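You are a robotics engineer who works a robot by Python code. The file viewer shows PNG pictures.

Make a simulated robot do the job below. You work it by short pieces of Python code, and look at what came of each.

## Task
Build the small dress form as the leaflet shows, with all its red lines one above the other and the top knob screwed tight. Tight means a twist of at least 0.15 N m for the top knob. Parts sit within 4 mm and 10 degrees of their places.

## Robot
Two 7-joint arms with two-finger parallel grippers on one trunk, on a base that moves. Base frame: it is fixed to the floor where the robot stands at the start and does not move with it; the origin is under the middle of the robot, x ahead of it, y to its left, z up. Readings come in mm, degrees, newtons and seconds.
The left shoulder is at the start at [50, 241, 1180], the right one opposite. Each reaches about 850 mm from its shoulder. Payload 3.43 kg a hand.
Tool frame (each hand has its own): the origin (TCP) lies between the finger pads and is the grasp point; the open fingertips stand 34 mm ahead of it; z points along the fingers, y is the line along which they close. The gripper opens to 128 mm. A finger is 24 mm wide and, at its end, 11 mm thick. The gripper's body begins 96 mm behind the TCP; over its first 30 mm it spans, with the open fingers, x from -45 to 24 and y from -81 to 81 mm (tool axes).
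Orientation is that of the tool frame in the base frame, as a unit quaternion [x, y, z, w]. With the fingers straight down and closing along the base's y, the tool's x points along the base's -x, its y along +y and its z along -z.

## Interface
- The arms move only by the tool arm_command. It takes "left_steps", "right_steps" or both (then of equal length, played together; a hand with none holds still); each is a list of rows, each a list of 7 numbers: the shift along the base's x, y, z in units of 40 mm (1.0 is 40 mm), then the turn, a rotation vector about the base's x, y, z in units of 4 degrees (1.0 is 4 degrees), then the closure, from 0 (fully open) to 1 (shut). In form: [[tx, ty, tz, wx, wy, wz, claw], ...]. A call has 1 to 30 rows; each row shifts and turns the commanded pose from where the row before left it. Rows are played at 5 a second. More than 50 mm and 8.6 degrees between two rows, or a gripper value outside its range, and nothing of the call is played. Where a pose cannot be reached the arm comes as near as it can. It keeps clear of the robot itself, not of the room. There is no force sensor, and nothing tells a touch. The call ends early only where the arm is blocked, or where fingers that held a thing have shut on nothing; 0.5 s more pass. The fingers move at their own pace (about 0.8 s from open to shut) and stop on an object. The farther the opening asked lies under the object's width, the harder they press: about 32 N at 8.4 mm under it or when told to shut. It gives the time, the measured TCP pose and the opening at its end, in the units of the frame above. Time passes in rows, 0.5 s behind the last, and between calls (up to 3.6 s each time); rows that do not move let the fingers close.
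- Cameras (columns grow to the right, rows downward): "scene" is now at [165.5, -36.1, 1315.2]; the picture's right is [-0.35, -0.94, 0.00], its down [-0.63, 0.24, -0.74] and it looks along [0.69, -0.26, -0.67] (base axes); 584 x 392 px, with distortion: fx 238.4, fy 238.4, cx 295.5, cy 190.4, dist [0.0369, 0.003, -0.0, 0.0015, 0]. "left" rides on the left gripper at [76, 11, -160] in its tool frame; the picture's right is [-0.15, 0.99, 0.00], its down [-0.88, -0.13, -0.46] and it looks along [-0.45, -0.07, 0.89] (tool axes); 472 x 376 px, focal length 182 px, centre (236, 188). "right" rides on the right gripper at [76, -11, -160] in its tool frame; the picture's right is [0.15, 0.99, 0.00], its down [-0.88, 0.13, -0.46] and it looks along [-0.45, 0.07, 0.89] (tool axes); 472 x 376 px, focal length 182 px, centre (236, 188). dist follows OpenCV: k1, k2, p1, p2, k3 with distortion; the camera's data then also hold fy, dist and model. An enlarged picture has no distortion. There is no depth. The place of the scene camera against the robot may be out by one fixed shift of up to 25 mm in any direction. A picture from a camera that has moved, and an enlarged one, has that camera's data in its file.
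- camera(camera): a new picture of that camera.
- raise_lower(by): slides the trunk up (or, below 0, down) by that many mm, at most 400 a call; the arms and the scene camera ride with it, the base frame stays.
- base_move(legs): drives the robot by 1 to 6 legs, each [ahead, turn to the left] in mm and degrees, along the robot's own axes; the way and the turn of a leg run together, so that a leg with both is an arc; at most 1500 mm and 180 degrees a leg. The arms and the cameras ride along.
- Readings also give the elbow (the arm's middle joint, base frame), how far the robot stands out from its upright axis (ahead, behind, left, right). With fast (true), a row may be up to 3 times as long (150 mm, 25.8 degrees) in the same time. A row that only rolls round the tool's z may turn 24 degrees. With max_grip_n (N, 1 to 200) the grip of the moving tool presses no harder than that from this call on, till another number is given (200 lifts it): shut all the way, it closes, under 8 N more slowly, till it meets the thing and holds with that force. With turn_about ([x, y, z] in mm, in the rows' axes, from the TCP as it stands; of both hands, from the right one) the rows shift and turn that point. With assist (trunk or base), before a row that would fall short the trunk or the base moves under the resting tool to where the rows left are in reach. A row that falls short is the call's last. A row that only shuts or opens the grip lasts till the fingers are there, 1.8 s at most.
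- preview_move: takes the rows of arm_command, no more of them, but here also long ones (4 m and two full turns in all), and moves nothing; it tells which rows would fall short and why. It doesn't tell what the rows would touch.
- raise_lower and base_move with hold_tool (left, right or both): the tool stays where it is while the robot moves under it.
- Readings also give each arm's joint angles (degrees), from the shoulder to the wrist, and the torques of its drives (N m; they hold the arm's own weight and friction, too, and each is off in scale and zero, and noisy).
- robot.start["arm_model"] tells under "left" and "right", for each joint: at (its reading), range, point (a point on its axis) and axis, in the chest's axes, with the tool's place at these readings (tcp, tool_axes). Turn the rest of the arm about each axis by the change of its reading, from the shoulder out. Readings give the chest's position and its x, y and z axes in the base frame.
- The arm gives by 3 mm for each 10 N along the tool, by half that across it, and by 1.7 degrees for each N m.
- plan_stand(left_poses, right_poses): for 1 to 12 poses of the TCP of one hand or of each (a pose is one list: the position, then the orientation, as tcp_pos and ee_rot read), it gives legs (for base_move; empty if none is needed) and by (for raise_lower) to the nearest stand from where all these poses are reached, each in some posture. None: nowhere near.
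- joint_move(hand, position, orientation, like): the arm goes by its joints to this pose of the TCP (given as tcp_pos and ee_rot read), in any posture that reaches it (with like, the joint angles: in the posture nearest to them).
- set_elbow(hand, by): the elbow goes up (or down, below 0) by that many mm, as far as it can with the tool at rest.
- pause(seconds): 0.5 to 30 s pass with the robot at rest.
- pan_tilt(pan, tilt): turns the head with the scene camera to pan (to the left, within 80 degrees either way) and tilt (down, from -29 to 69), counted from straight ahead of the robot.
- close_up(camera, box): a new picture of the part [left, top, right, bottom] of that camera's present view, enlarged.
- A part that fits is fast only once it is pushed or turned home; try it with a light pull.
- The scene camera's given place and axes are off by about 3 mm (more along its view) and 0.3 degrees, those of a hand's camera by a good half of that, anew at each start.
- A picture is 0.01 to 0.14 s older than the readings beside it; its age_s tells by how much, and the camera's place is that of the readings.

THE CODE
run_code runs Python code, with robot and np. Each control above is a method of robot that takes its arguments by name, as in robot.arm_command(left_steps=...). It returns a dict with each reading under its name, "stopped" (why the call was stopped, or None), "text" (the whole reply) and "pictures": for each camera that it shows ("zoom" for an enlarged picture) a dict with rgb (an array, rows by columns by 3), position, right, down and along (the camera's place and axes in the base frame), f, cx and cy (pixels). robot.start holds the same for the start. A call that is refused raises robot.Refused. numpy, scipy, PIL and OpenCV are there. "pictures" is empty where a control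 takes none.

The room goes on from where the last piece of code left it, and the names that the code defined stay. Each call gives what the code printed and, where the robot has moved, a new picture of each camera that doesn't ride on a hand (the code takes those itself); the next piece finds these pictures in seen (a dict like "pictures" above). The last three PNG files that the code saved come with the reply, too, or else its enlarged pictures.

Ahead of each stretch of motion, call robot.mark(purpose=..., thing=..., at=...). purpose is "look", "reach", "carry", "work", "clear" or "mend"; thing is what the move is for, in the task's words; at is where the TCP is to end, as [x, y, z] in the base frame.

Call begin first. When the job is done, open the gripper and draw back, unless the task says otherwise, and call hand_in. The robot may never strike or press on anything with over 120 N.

Request:
begin()

```text
The code runs in /workdir/runs/start0.
time_s: 0.0
left_tcp_pos: [411.6, 158.7, 1213.4]
left_ee_rot: [-0.002, 1.0, 0.0, 0.0]
left_opening: 128.1
left_joint angles: [118.8, 33.2, -78.8, 90.4, -63.3, 115.2, -114.3]
left_joint torques: [10.89, -0.99, 4.46, -2.4, 0.07, 0.0, 0.08]
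left_elbow: [287.1, 394.0, 1315.3]
right_tcp_pos: [376.2, -230.3, 1177.7]
right_ee_rot: [0.001, 1.0, 0.0, 0.0]
right_opening: 127.9
right_joint angles: [-26.6, 136.5, 53.6, 105.4, 133.3, -92.8, 48.4]
right_joint torques: [5.94, 3.27, 6.01, -5.53, 0.03, 0.07, -0.01]
right_elbow: [163.9, -442.3, 1383.4]
trunk travel left (down, up): [-351.0, 50.0]
robot x, y, heading: [-1.1, 1.1, 0.0]
stands out: [456.0, 280.0, 462.0, 516.0]
chest position: [-0.5, 0.7, 1180.0]
chest axes: [[1.0, 0.0, 0.0], [0.0, 1.0, 0.0], [0.0, 0.0, 1.0]]
head pan, tilt: [-20.7, 42.0]
at 0 s; pictures: scene
```

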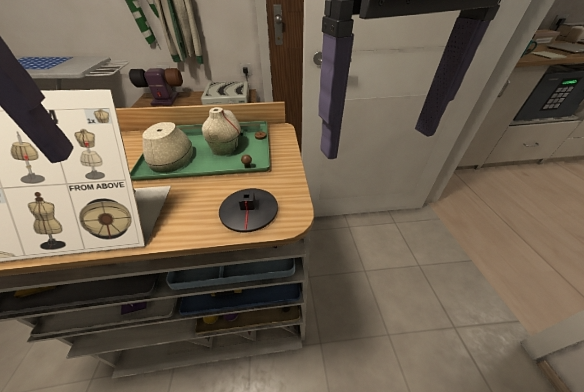

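```python
from PIL import Image
import json
def save(p, name, scale=1):
    im = Image.fromarray(p['rgb'])
    if scale!=1: im = im.resize((int(im.width*scale), int(im.height*scale)), Image.LANCZOS)
    im.save(name)
print({k:(v if k not in('pictures','text') else None) for k,v in robot.start.items()})
r = robot.close_up(camera='scene', box=[0,80,160,270]); save(r['pictures']['zoom'],'a.png'); print(r['text'])
r = robot.close_up(camera='scene', box=[120,90,300,190]); save(r['pictures']['zoom'],'b.png')
r = robot.close_up(camera='scene', box=[200,170,300,240]); save(r['pictures']['zoom'],'c.png')
print({k:v for k,v in r['pictures']['zoom'].items() if k!='rgb'})
```

```text
{'stopped': None, 'text': None, 'time_s': 0.0, 'left_tcp_pos': [411.6, 158.7, 1213.4], 'left_ee_rot': [-0.002, 1.0, 0.0, 0.0], 'left_opening': 128.1, 'left_joint angles': [118.8, 33.2, -78.8, 90.4, -63.3, 115.2, -114.3], 'left_joint torques': [10.89, -0.99, 4.46, -2.4, 0.07, 0.0, 0.08], 'left_elbow': [287.1, 394.0, 1315.3], 'right_tcp_pos': [376.2, -230.3, 1177.7], 'right_ee_rot': [0.001, 1.0, 0.0, 0.0], 'right_opening': 127.9, 'right_joint angles': [-26.6, 136.5, 53.6, 105.4, 133.3, -92.8, 48.4], 'right_joint torques': [5.94, 3.27, 6.01, -5.53, 0.03, 0.07, -0.01], 'right_elbow': [163.9, -442.3, 1383.4], 'trunk travel left (down, up)': [-351.0, 50.0], 'robot x, y, heading': [-1.1, 1.1, 0.0], 'stands out': [456.0, 280.0, 462.0, 516.0], 'chest position': [-0.5, 0.7, 1180.0], 'chest axes': [[1.0, 0.0, 0.0], [0.0, 1.0, 0.0], [0.0, 0.0, 1.0]], 'head pan, tilt': [-20.7, 42.0], 'pictures': None, 'arm_model': {'left': {'at': [118.82, 33.22, -78.85, 90.37, -63.32, 115.16, -114.25], 'range': [[-66.0, 170.0], [-23.0, 147.0], [-147.0, 147.0], [2.0, 144.0], [-164.0, 164.0], [-115.0, 115.0], [-172.0, 172.0]], 'point':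 [[50.0, 176.8, 0.0], [50.0, 241.2, 0.0], [118.2, 292.1, 37.5], [284.8, 394.6, 133.6], [335.3, 326.3, 182.6], [411.4, 158.2, 269.5], [411.4, 158.1, 214.5]], 'axis': [[0.0, -1.0, 0.0], [-0.4821, 0.0, 0.8761], [-0.7329, -0.5479, -0.4033], [0.5658, -0.1618, -0.8085], [-0.373, 0.8243, -0.426], [0.9111, 0.4122, -0.0002], [-0.0002, 0.0009, 1.0]], 'slides': [False, False, False, False, False, False, False], 'tcp': [411.4, 157.9, 33.5], 'tool_axes': [[-1.0, -0.0015, -0.0002], [-0.0015, 1.0, -0.0009], [0.0002, -0.0009, -1.0]]}, 'right': {'at': [-26.62, 136.47, 53.61, 105.39, 133.34, -92.79, 48.37], 'range': [[-66.0, 170.0], [-23.0, 147.0], [-147.0, 147.0], [2.0, 144.0], [-164.0, 164.0], [-115.0, 115.0], [-172.0, 172.0]], 'point': [[50.0, -176.7, 0.0], [50.0, -241.1, 0.0], [80.2, -305.2, 60.3], [166.3, -443.0, 205.5], [240.5, -381.6, 224.0], [376.1, -229.5, 234.1], [376.1, -229.5, 179.1]], 'axis': [[0.0, -1.0, 0.0], [-0.894, 0.0, 0.4481], [0.3249, -0.6888, 0.6481], [-0.5365, 0.4302, 0.726], [0.6647, 0.7455, 0.0495], [0.7464, -0.6655, 0.0006], [0.0009, 0.0002, -1.0]], 'slides': [False, False, False, False, False, False, False], 'tcp': [376.3, -229.5, -1.9], 'tool_axes': [[-1.0, 0.0016, -0.0009], [0.0016, 1.0, 0.0002], [0.0009, 0.0002, -1.0]]}}}
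2.09 times; it has an f, cx and cy of its own
{'position': array([ 165.5,  -36.1, 1315.2]), 'right': array([-0.3538, -0.9353,  0.    ]), 'down': array([-0.6263,  0.2369, -0.7427]), 'along': array([ 0.6947, -0.2628, -0.6696]), 'f': 1335.7, 'cx': 545.8, 'cy': 114.1, 'age_s': 0.022}
at 0 s; pictures: a.png, b.png, c.png
```

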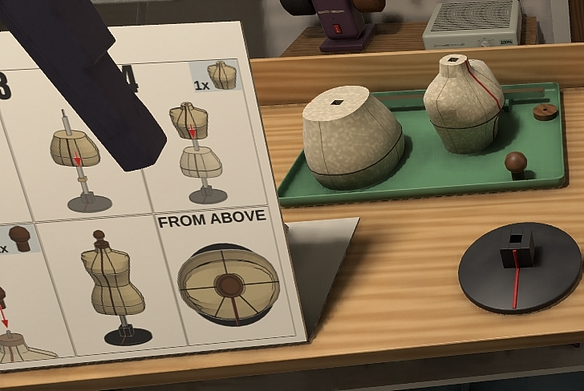

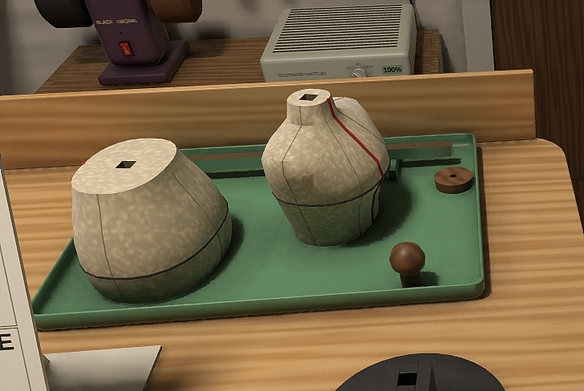

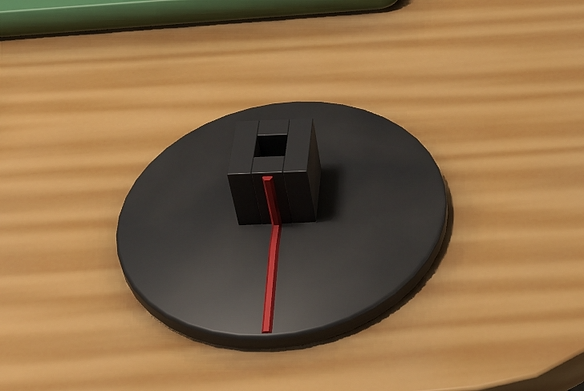

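```python
S0 = robot.camera(camera='scene')['pictures']['scene']
L0 = robot.camera(camera='left')['pictures']['left']; save(L0,'a.png',2)
R0 = robot.camera(camera='right')['pictures']['right']; save(R0,'b.png',2)
robot.mark(purpose='look', thing='leaflet', at=[411.6,158.7,1213.4])
r=robot.pan_tilt(pan=12, tilt=40)
print(r['text'])
```

```text
time_s: 1.4
left_tcp_pos: [411.6, 158.7, 1213.4]
left_ee_rot: [-0.002, 1.0, 0.0, 0.0]
left_opening: 128.1
left_joint angles: [118.8, 33.2, -78.8, 90.4, -63.3, 115.2, -114.3]
left_joint torques: [11.31, -1.32, 4.03, -2.39, 0.07, 0.04, 0.06]
left_elbow: [287.1, 394.0, 1315.3]
right_tcp_pos: [376.2, -230.3, 1177.7]
right_ee_rot: [0.001, 1.0, 0.0, 0.0]
right_opening: 127.9
right_joint angles: [-26.6, 136.5, 53.6, 105.4, 133.3, -92.8, 48.4]
right_joint torques: [6.29, 3.22, 5.61, -5.64, 0.02, 0.05, -0.03]
right_elbow: [163.9, -442.3, 1383.4]
trunk travel left (down, up): [-351.0, 50.0]
robot x, y, heading: [-1.1, 1.1, 0.0]
stands out: [456.0, 280.0, 462.0, 516.0]
chest position: [-0.5, 0.7, 1180.0]
chest axes: [[1.0, 0.0, 0.0], [0.0, 1.0, 0.0], [0.0, 0.0, 1.0]]
head pan, tilt: [12.0, 39.9]
at 1 s; pictures: scene, a.png, b.png
```

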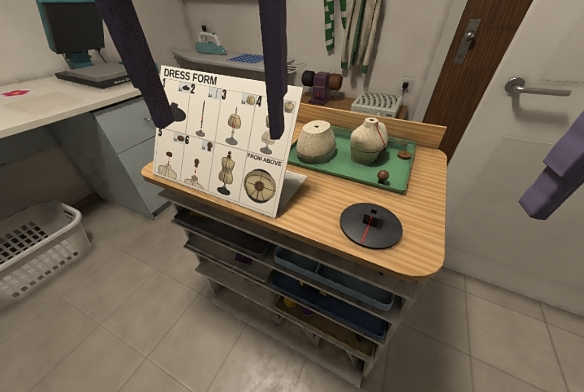

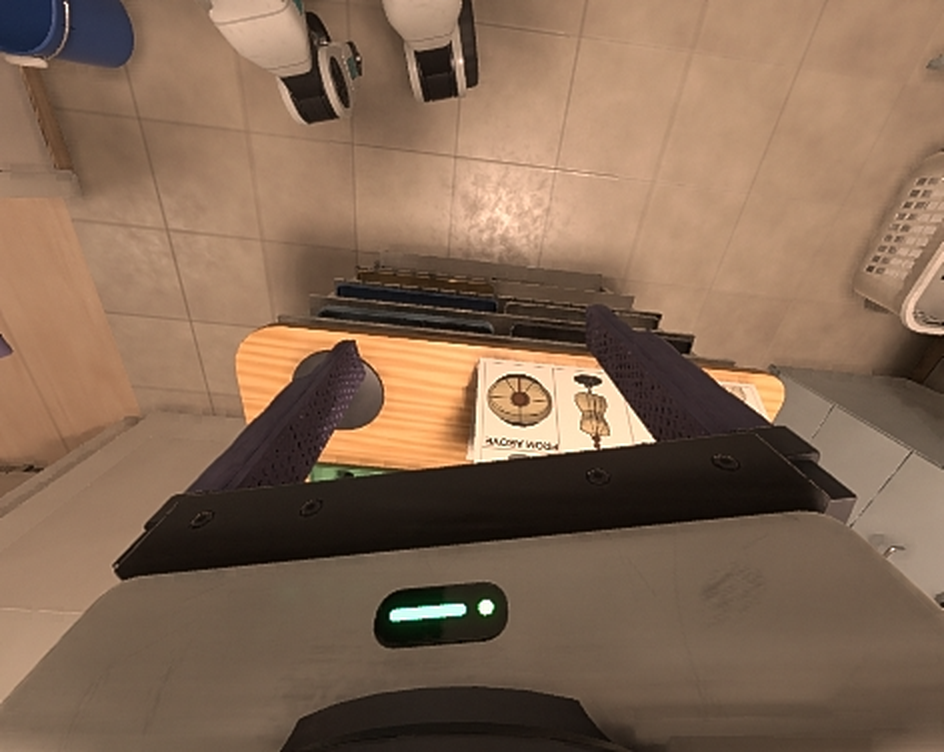

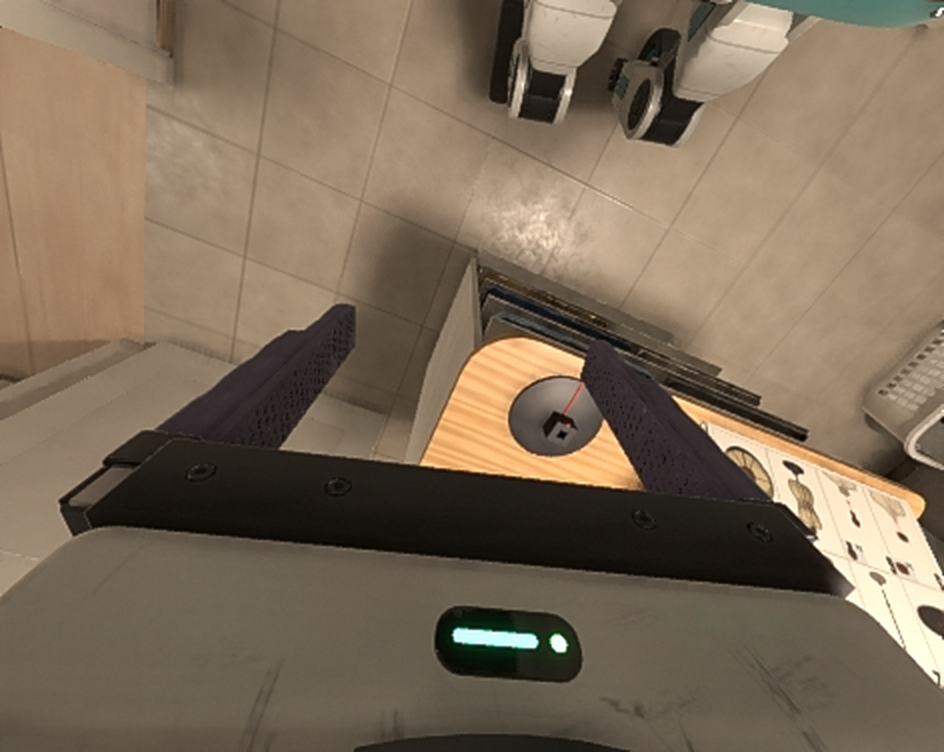

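```python
S1 = seen['scene']
print({k:v for k,v in S1.items() if k!='rgb'})
def zoom(box, name=None, cam='scene', scale=1.6):
    p = robot.close_up(camera=cam, box=box)['pictures']['zoom']
    if name: save(p,name,scale)
    return p
z=zoom([150,60,240,145],'a.png',scale=2)
z=zoom([215,70,305,160],'b.png',scale=2)
z=zoom([148,125,240,200],'c.png',scale=2)
```

```text
{'position': array([ 171.9,   21.7, 1318.9]), 'right': array([ 0.208 , -0.9781,  0.    ]), 'down': array([-0.6278, -0.1335, -0.7668]), 'along': array([ 0.75  ,  0.1595, -0.6419]), 'f': 238.4, 'cx': 295.5, 'cy': 190.4, 'fy': 238.4, 'dist': array([ 0.0369,  0.003 , -0.    ,  0.0015,  0.    ]), 'model': 'radial', 'age_s': 0.034}
at 1 s; pictures: a.png, b.png, c.png
```

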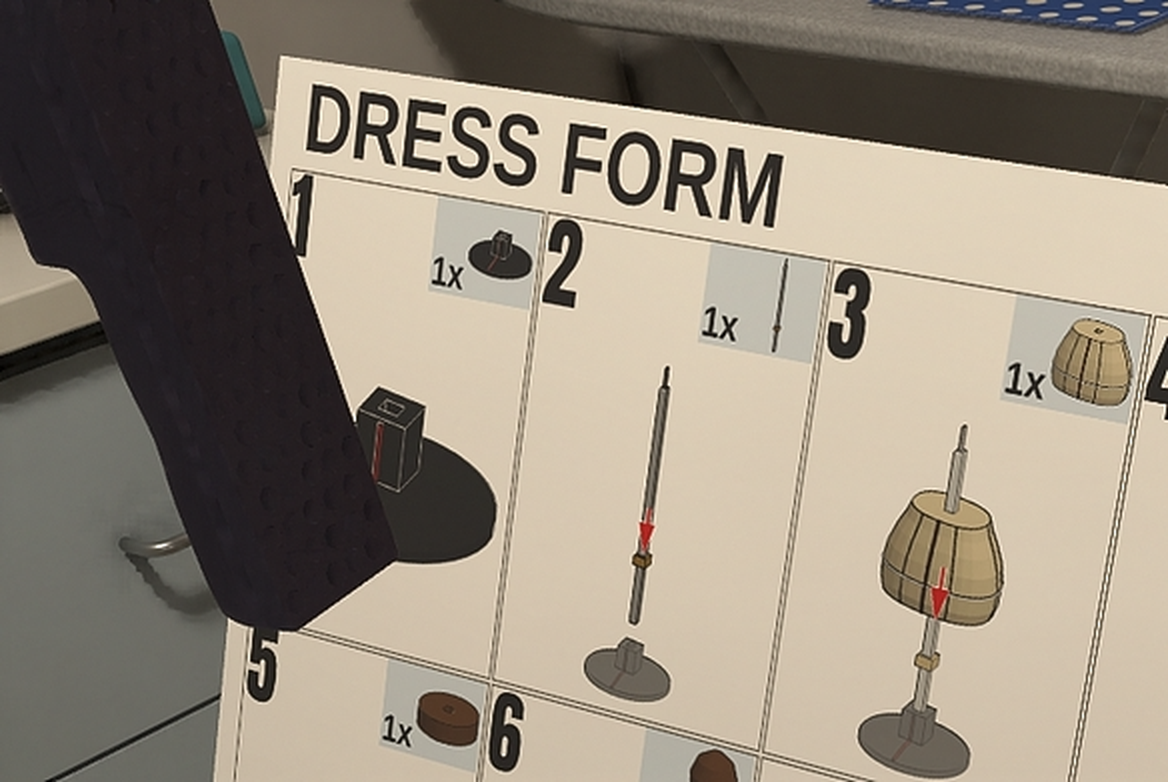

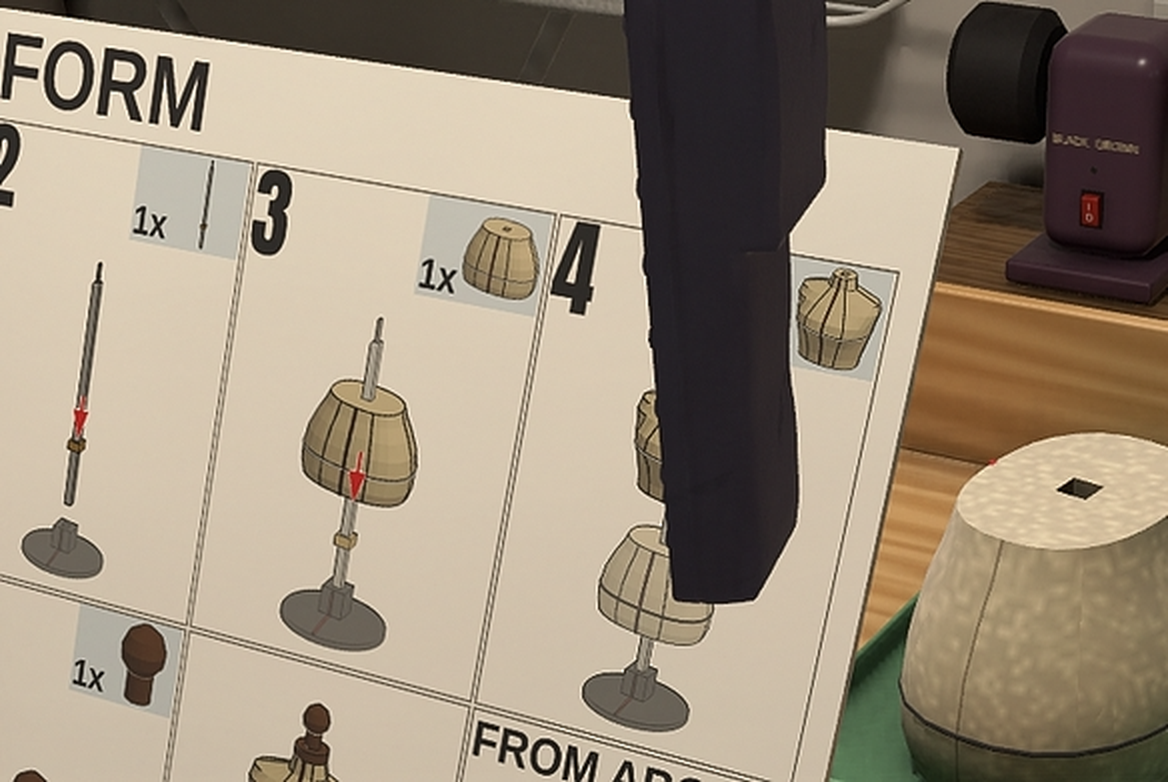

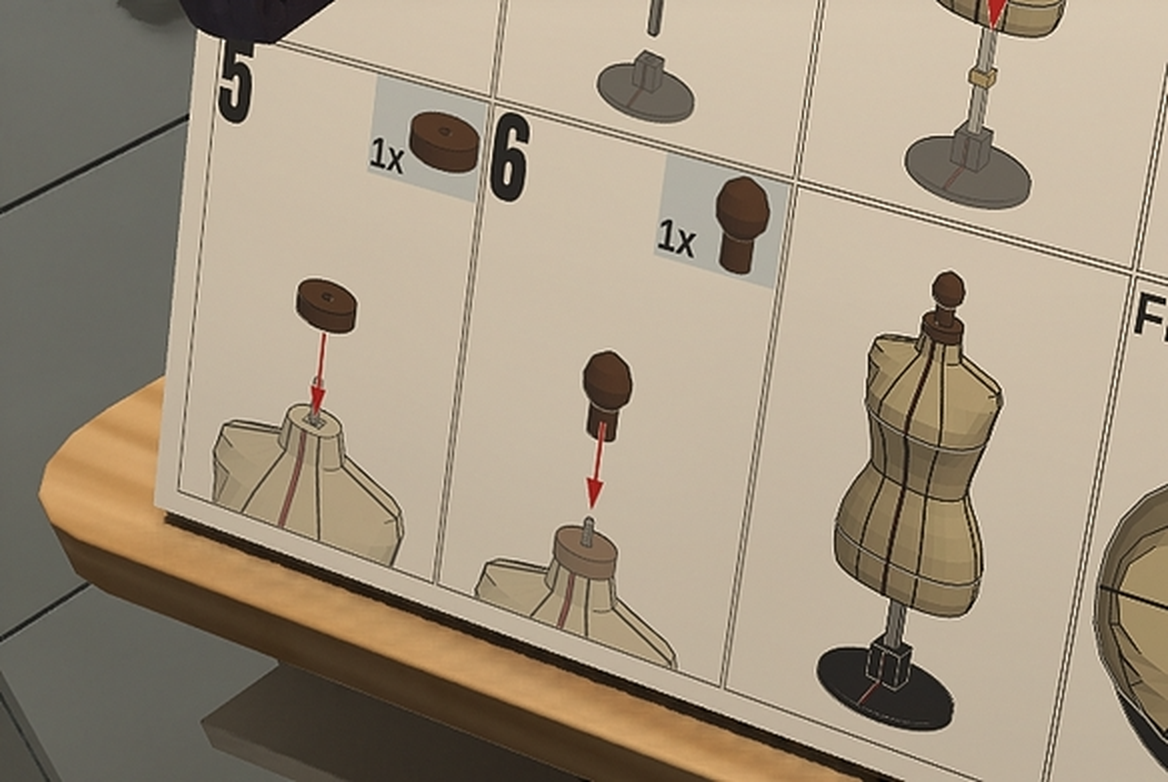

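```python
Z1a=zoom([290,105,355,170],'a.png',scale=2)
Z1b=zoom([345,110,420,190],'b.png',scale=2)
Z1c=zoom([238,150,290,210],'c.png',scale=2)
```

```text
at 1 s; pictures: a.png, b.png, c.png
```

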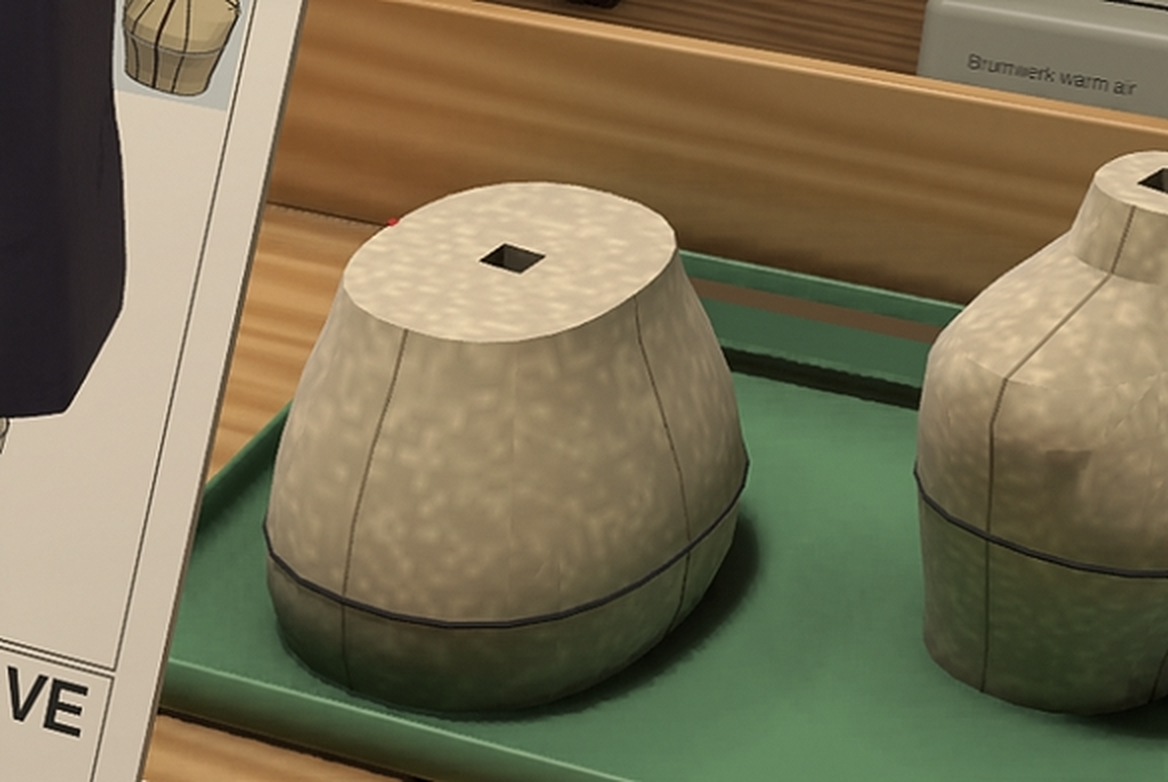

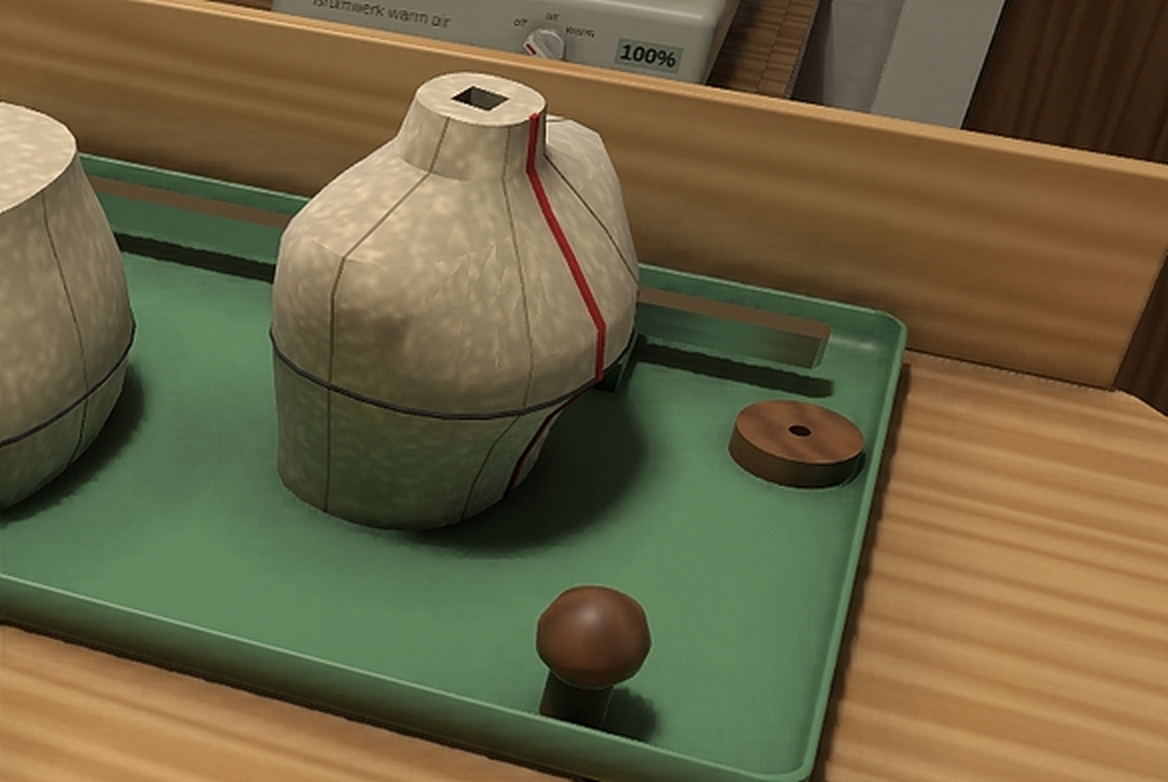

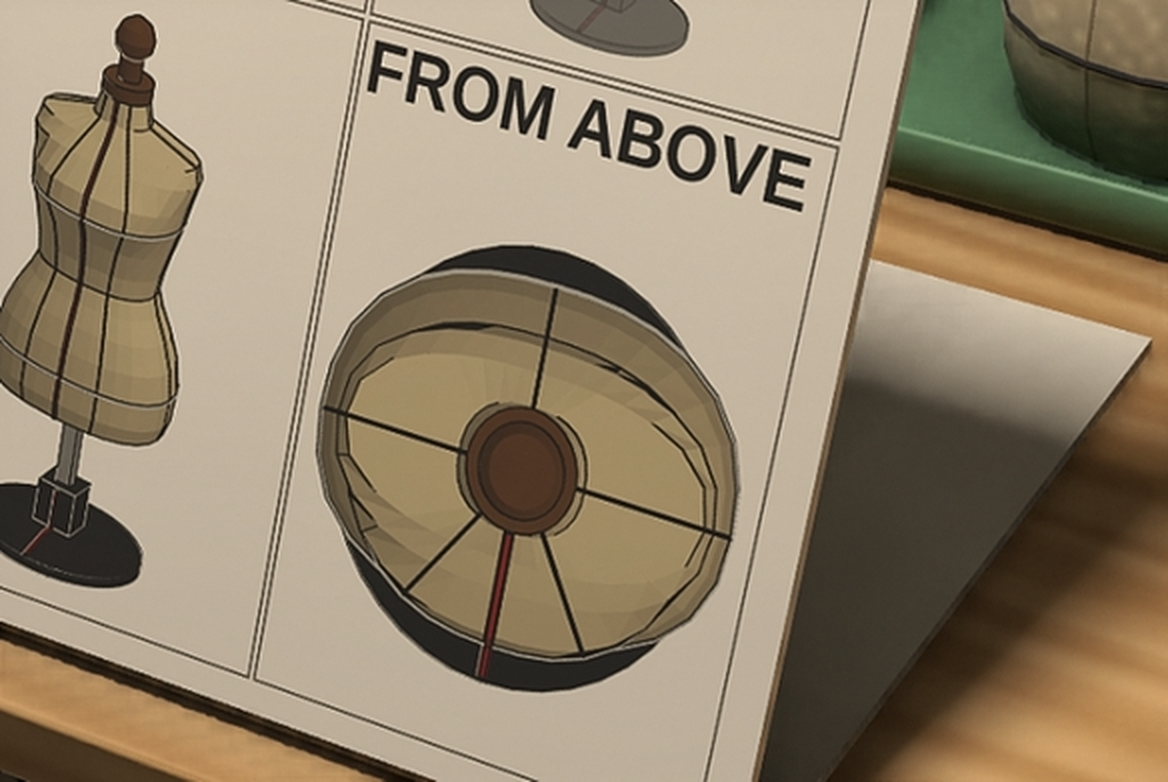

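```python
import cv2
from scipy.spatial.transform import Rotation as Rot
from scipy.optimize import least_squares
np.set_printoptions(precision=2, suppress=True, linewidth=150)
def ray(p,u,v,s=1):
    # u,v in a picture saved at scale s
    if s!=1: u=(u+0.5)/s-0.5; v=(v+0.5)/s-0.5
    fy=p.get('fy',p['f'])
    x=(u-p['cx'])/p['f']; y=(v-p['cy'])/fy
    if 'dist' in p and p['dist'] is not None:
        K=np.array([[p['f'],0,p['cx']],[0,fy,p['cy']],[0,0,1]])
        x,y=cv2.undistortPoints(np.array([[[u,v]]],float),K,np.array(p['dist'],float))[0,0]
    d=np.array(p['along'])+x*np.array(p['right'])+y*np.array(p['down'])
    return np.array(p['position'],float), d/np.linalg.norm(d)
def proj(p,X,s=1):
    X=np.atleast_2d(np.array(X,float))-np.array(p['position'])
    z=X@np.array(p['along']); x=X@np.array(p['right'])/z; y=X@np.array(p['down'])/z
    if 'dist' in p and p['dist'] is not None:
        k1,k2,p1,p2,k3=p['dist']; r2=x*x+y*y; k=1+k1*r2+k2*r2**2+k3*r2**3
        x,y=x*k+2*p1*x*y+p2*(r2+2*x*x), y*k+p1*(r2+2*y*y)+2*p2*x*y
    uv=np.stack([x*p['f']+p['cx'],y*p.get('fy',p['f'])+p['cy']],-1)
    return (uv+0.5)*s-0.5
def tri(rays):
    A=np.zeros((3,3));b=np.zeros(3)
    for o,d in rays:
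        M=np.eye(3)-np.outer(d,d);A+=M;b+=M@o
    X=np.linalg.solve(A,b)
    return X,[round(float(np.linalg.norm(np.cross(X-o,d))),2) for o,d in rays]
def onz(r,z):
    o,d=r; return o+d*(z-o[2])/d[2]
def info(p): return {k:v for k,v in p.items() if k!='rgb'}
ZRb=zoom([245,180,315,236],'a.png',cam='right',scale=2)
ZLb=zoom([115,150,245,250],'b.png',cam='left',scale=2)
Z1d=zoom([335,197,410,255],'c.png',scale=2)
print(info(ZRb),info(ZLb),info(Z1d))
```

```text
{'position': array([ 301. , -240.6, 1336.3]), 'right': array([-0.15,  0.99,  0.  ]), 'down': array([0.88, 0.13, 0.46]), 'along': array([ 0.45,  0.07, -0.89]), 'f': 1223.3, 'cx': -59.4, 'cy': 53.7, 'age_s': 0.03} {'position': array([ 335.4,  168.9, 1372. ]), 'right': array([ 0.15,  0.99, -0.  ]), 'down': array([ 0.88, -0.13,  0.46]), 'along': array([ 0.45, -0.07, -0.89]), 'f': 661.5, 'cx': 439.3, 'cy': 144.4, 'age_s': 0.039} {'position': array([ 171.9,   21.7, 1318.9]), 'right': array([ 0.21, -0.98,  0.  ]), 'down': array([-0.63, -0.13, -0.77]), 'along': array([ 0.75,  0.16, -0.64]), 'f': 1615.3, 'cx': -225.0, 'cy': -44.6, 'age_s': 0.034}
at 1 s; pictures: a.png, b.png, c.png
```

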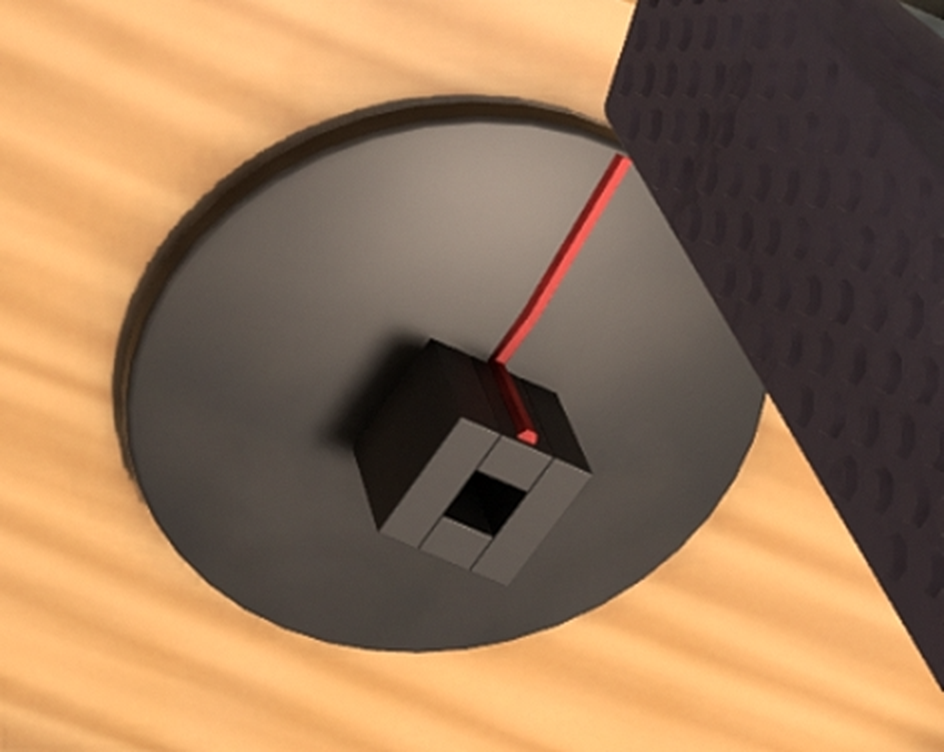

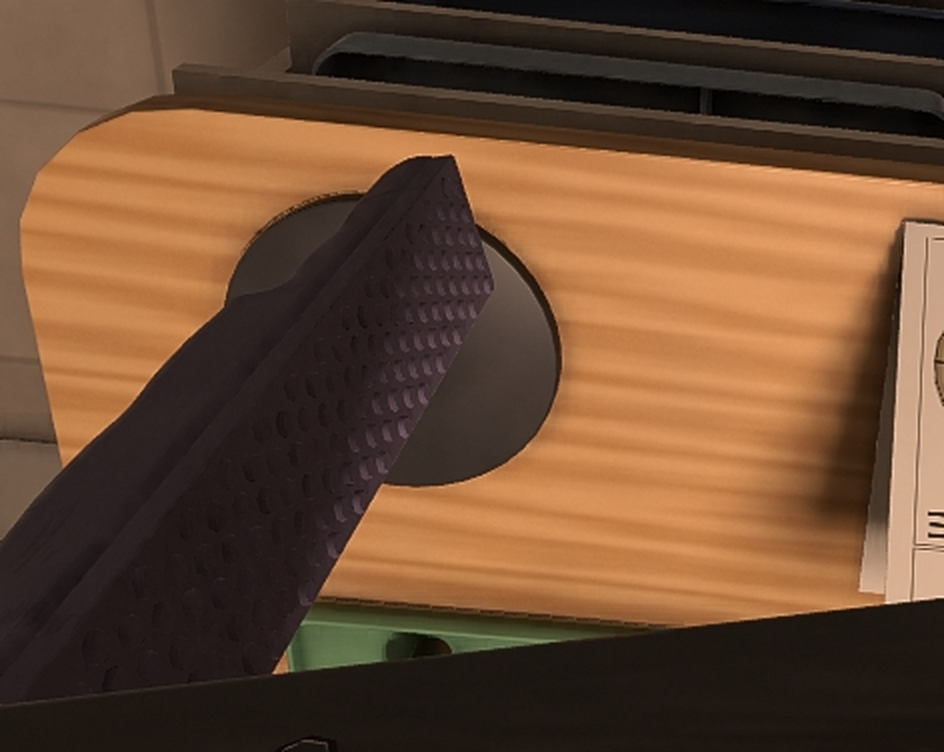

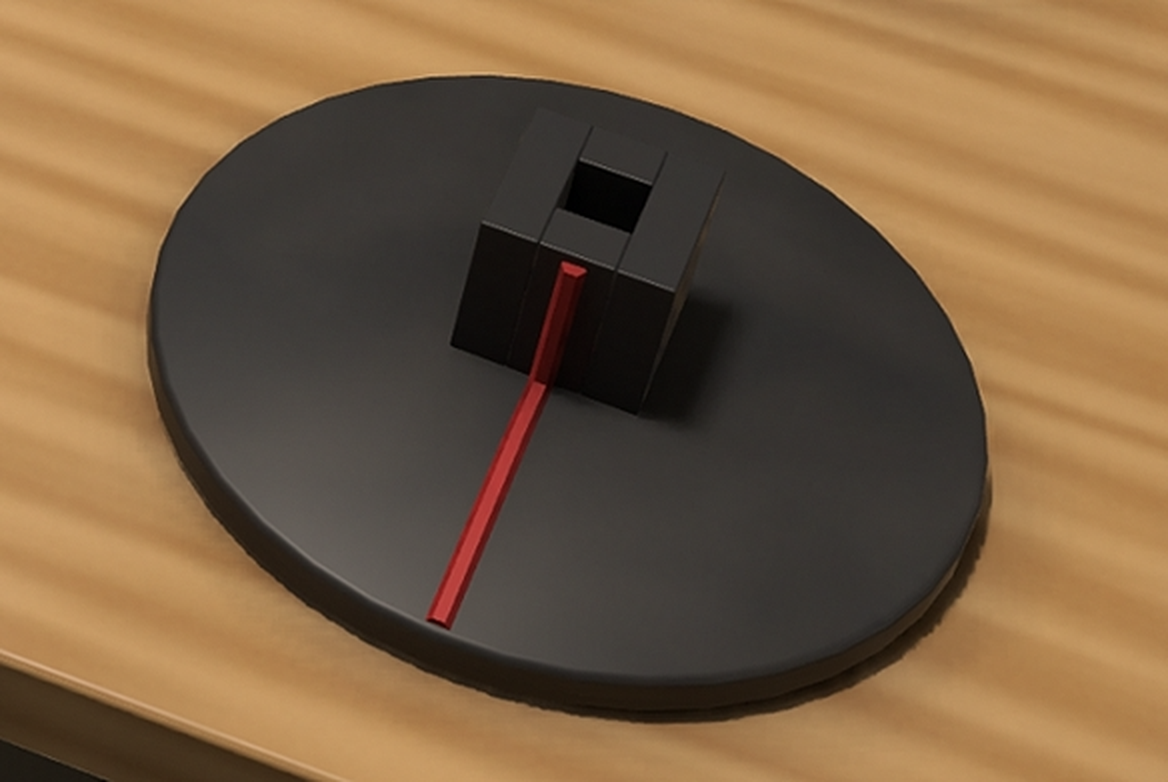

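```python
pairs={'NR':((462,418),(675,290)),'NL':((592,473),(483,222)),'FL':((511,586),(541,108)),'FR':((379,529),(725,171)),
'NRb':((430,339),(640,413)),'NLb':((556,393),(451,345)),'red':((622,157),(439,622)),
'hNR':((476,470),(631,232)),'hNL':((527,492),(562,208)),'hFL':((494,537),(580,160)),'hFR':((442,515),(653,185))}
for k,(a,b) in pairs.items():
    print(k,*tri([ray(ZRb,*a,2),ray(Z1d,*b,2)]))
```

```text
NR [562.01 -83.16 932.44] [4.11, 4.11]
NL [572.26 -53.02 931.24] [4.33, 4.33]
FL [601.09 -62.62 932.79] [4.11, 4.11]
FR [591.4  -92.87 932.61] [4.51, 4.51]
NRb [561.95 -83.78 903.07] [3.87, 3.87]
NLb [572.55 -53.   901.3 ] [4.02, 4.02]
red [518.28 -52.35 893.96] [3.74, 3.74]
hNR [574.39 -76.86 931.93] [4.25, 4.25]
hNL [577.54 -65.61 932.45] [3.97, 3.97]
hFL [589.97 -69.02 932.11] [4.2, 4.2]
hFR [586.24 -80.9  932.1 ] [4.31, 4.31]
at 1 s; pictures: none, as the robot has not moved
```

```python
ZRc=zoom([340,195,420,260],'a.png',cam='right',scale=2)
ZLc=zoom([225,165,305,235],'b.png',cam='left',scale=2)
Z1e=zoom([205,150,305,225],'c.png',scale=2)
```

```text
at 1 s; pictures: a.png, b.png, c.png
```

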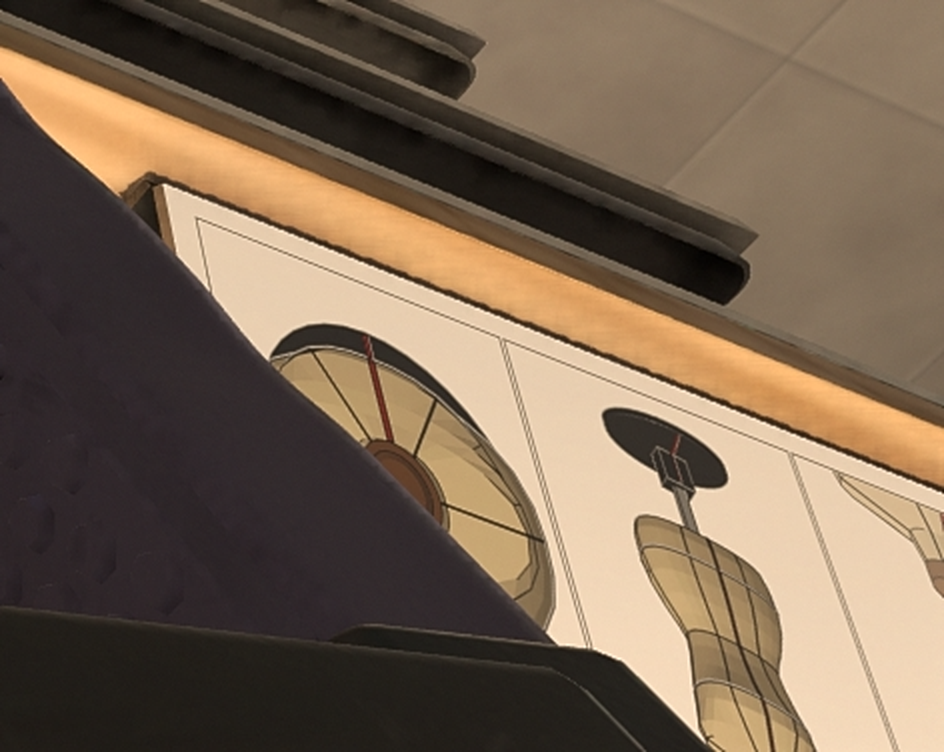

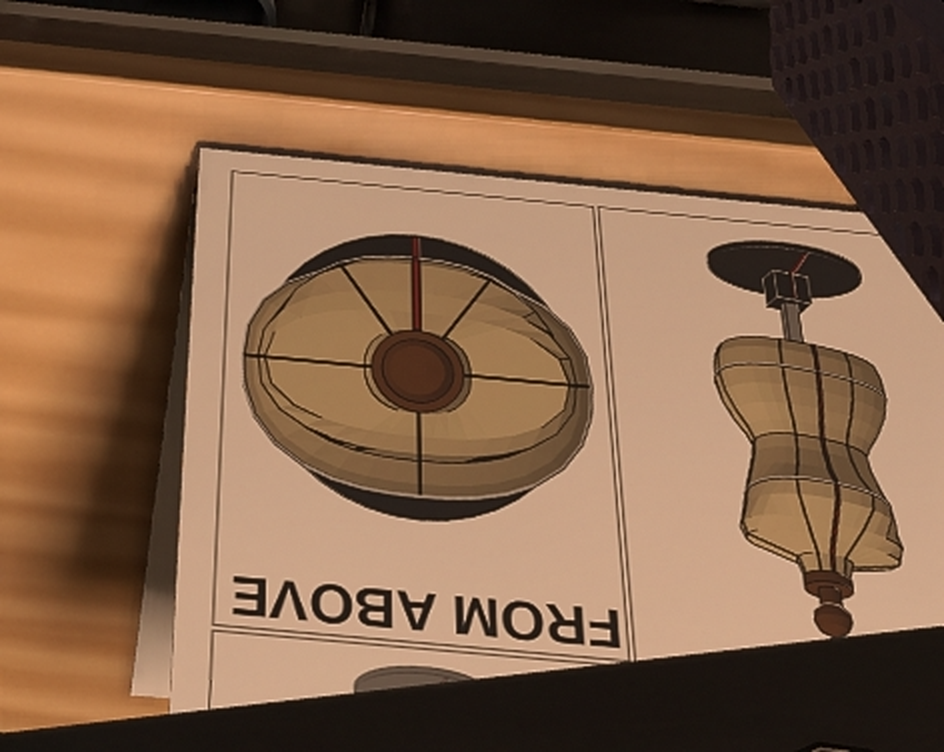

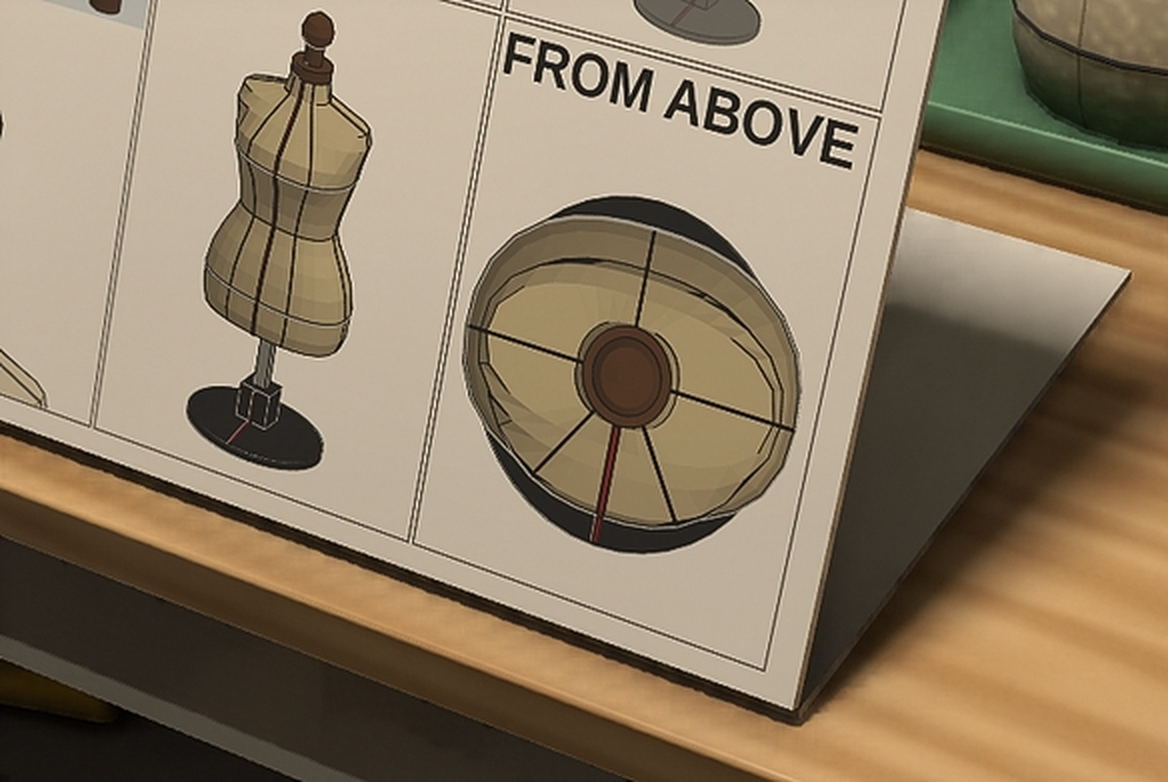

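```python
trip={'c0':((161,184),(200,148),(795,710)),'c1':((196,218),(232,170),(765,670)),'c2':((502,339),(596,207),(411,542)),
'r':((366,336),(417,237),(594,541)),'l':((543,541),(589,386),(469,326)),'m':((436,399),(490,280),(533,474)),'n':((313,349),(342,265),(677,523))}
for k,(a,b,c) in trip.items():
    X,e=tri([ray(ZRc,*a,2),ray(ZLc,*b,2)])
    o,d=ray(Z1e,*c,2); v=X-o; print(k,X,e,v-d*(v@d))
Z1f=zoom([150,95,190,135],'a.png',scale=1.5)
Z1g=zoom([255,105,295,145],'b.png',scale=1.5)
Z1h=zoom([510,180,570,230],'c.png',scale=1.5)
```

```text
c0 [552.54 147.16 888.12] [0.79, 0.79] [-3.62 -6.64 -5.33]
c1 [557.48 155.05 894.39] [0.86, 0.86] [-3.59 -7.04 -5.7 ]
c2 [582.27 251.26 894.9 ] [0.6, 0.6] [-1.8  -8.2  -6.44]
r [577.57 201.52 908.28] [0.81, 0.81] [-2.78 -7.71 -6.39]
l [608.04 238.77 943.54] [0.73, 0.73] [-1.98 -8.4  -7.5 ]
m [587.76 218.75 917.89] [0.6, 0.6] [-2.22 -8.16 -6.59]
n [577.6  180.73 917.71] [0.45, 0.45] [-3.26 -7.09 -6.36]
at 1 s; pictures: a.png, b.png, c.png
```

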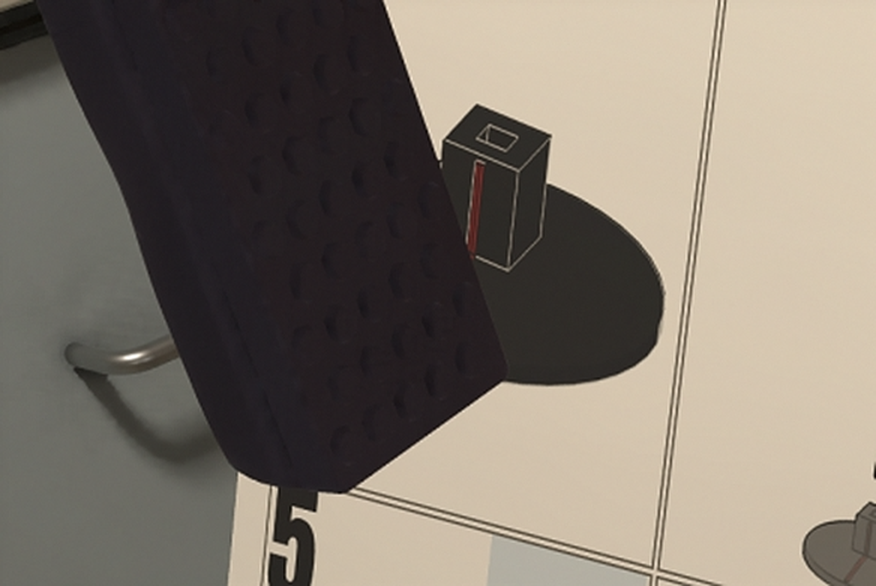

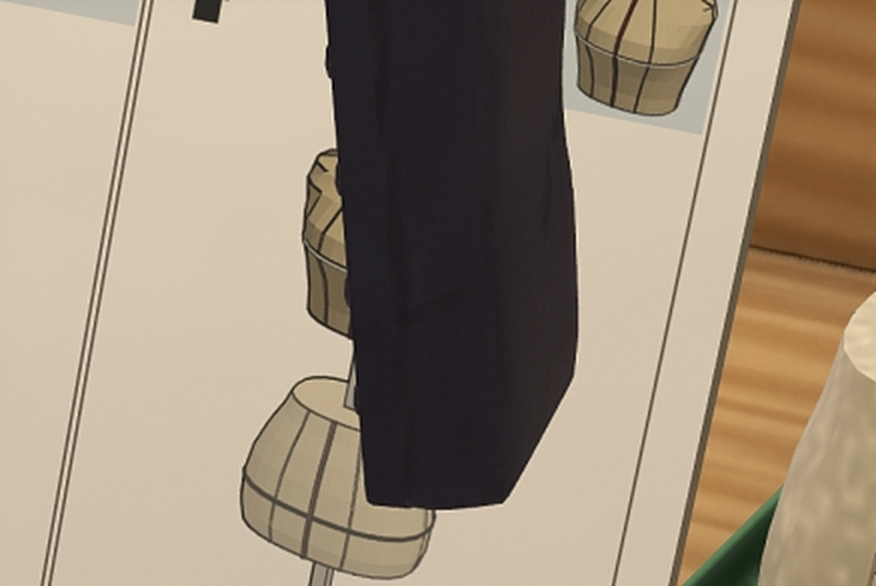

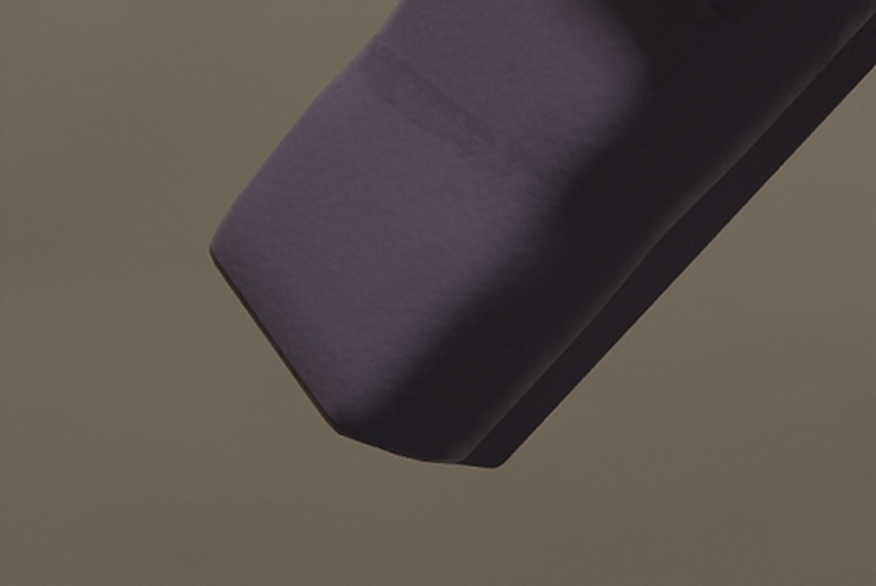

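```python
ZLf=zoom([150,140,330,210],'a.png',cam='left',scale=2.5)
ZRf=zoom([140,140,320,210],'b.png',cam='right',scale=2.5)
```

```text
at 1 s; pictures: a.png, b.png
```

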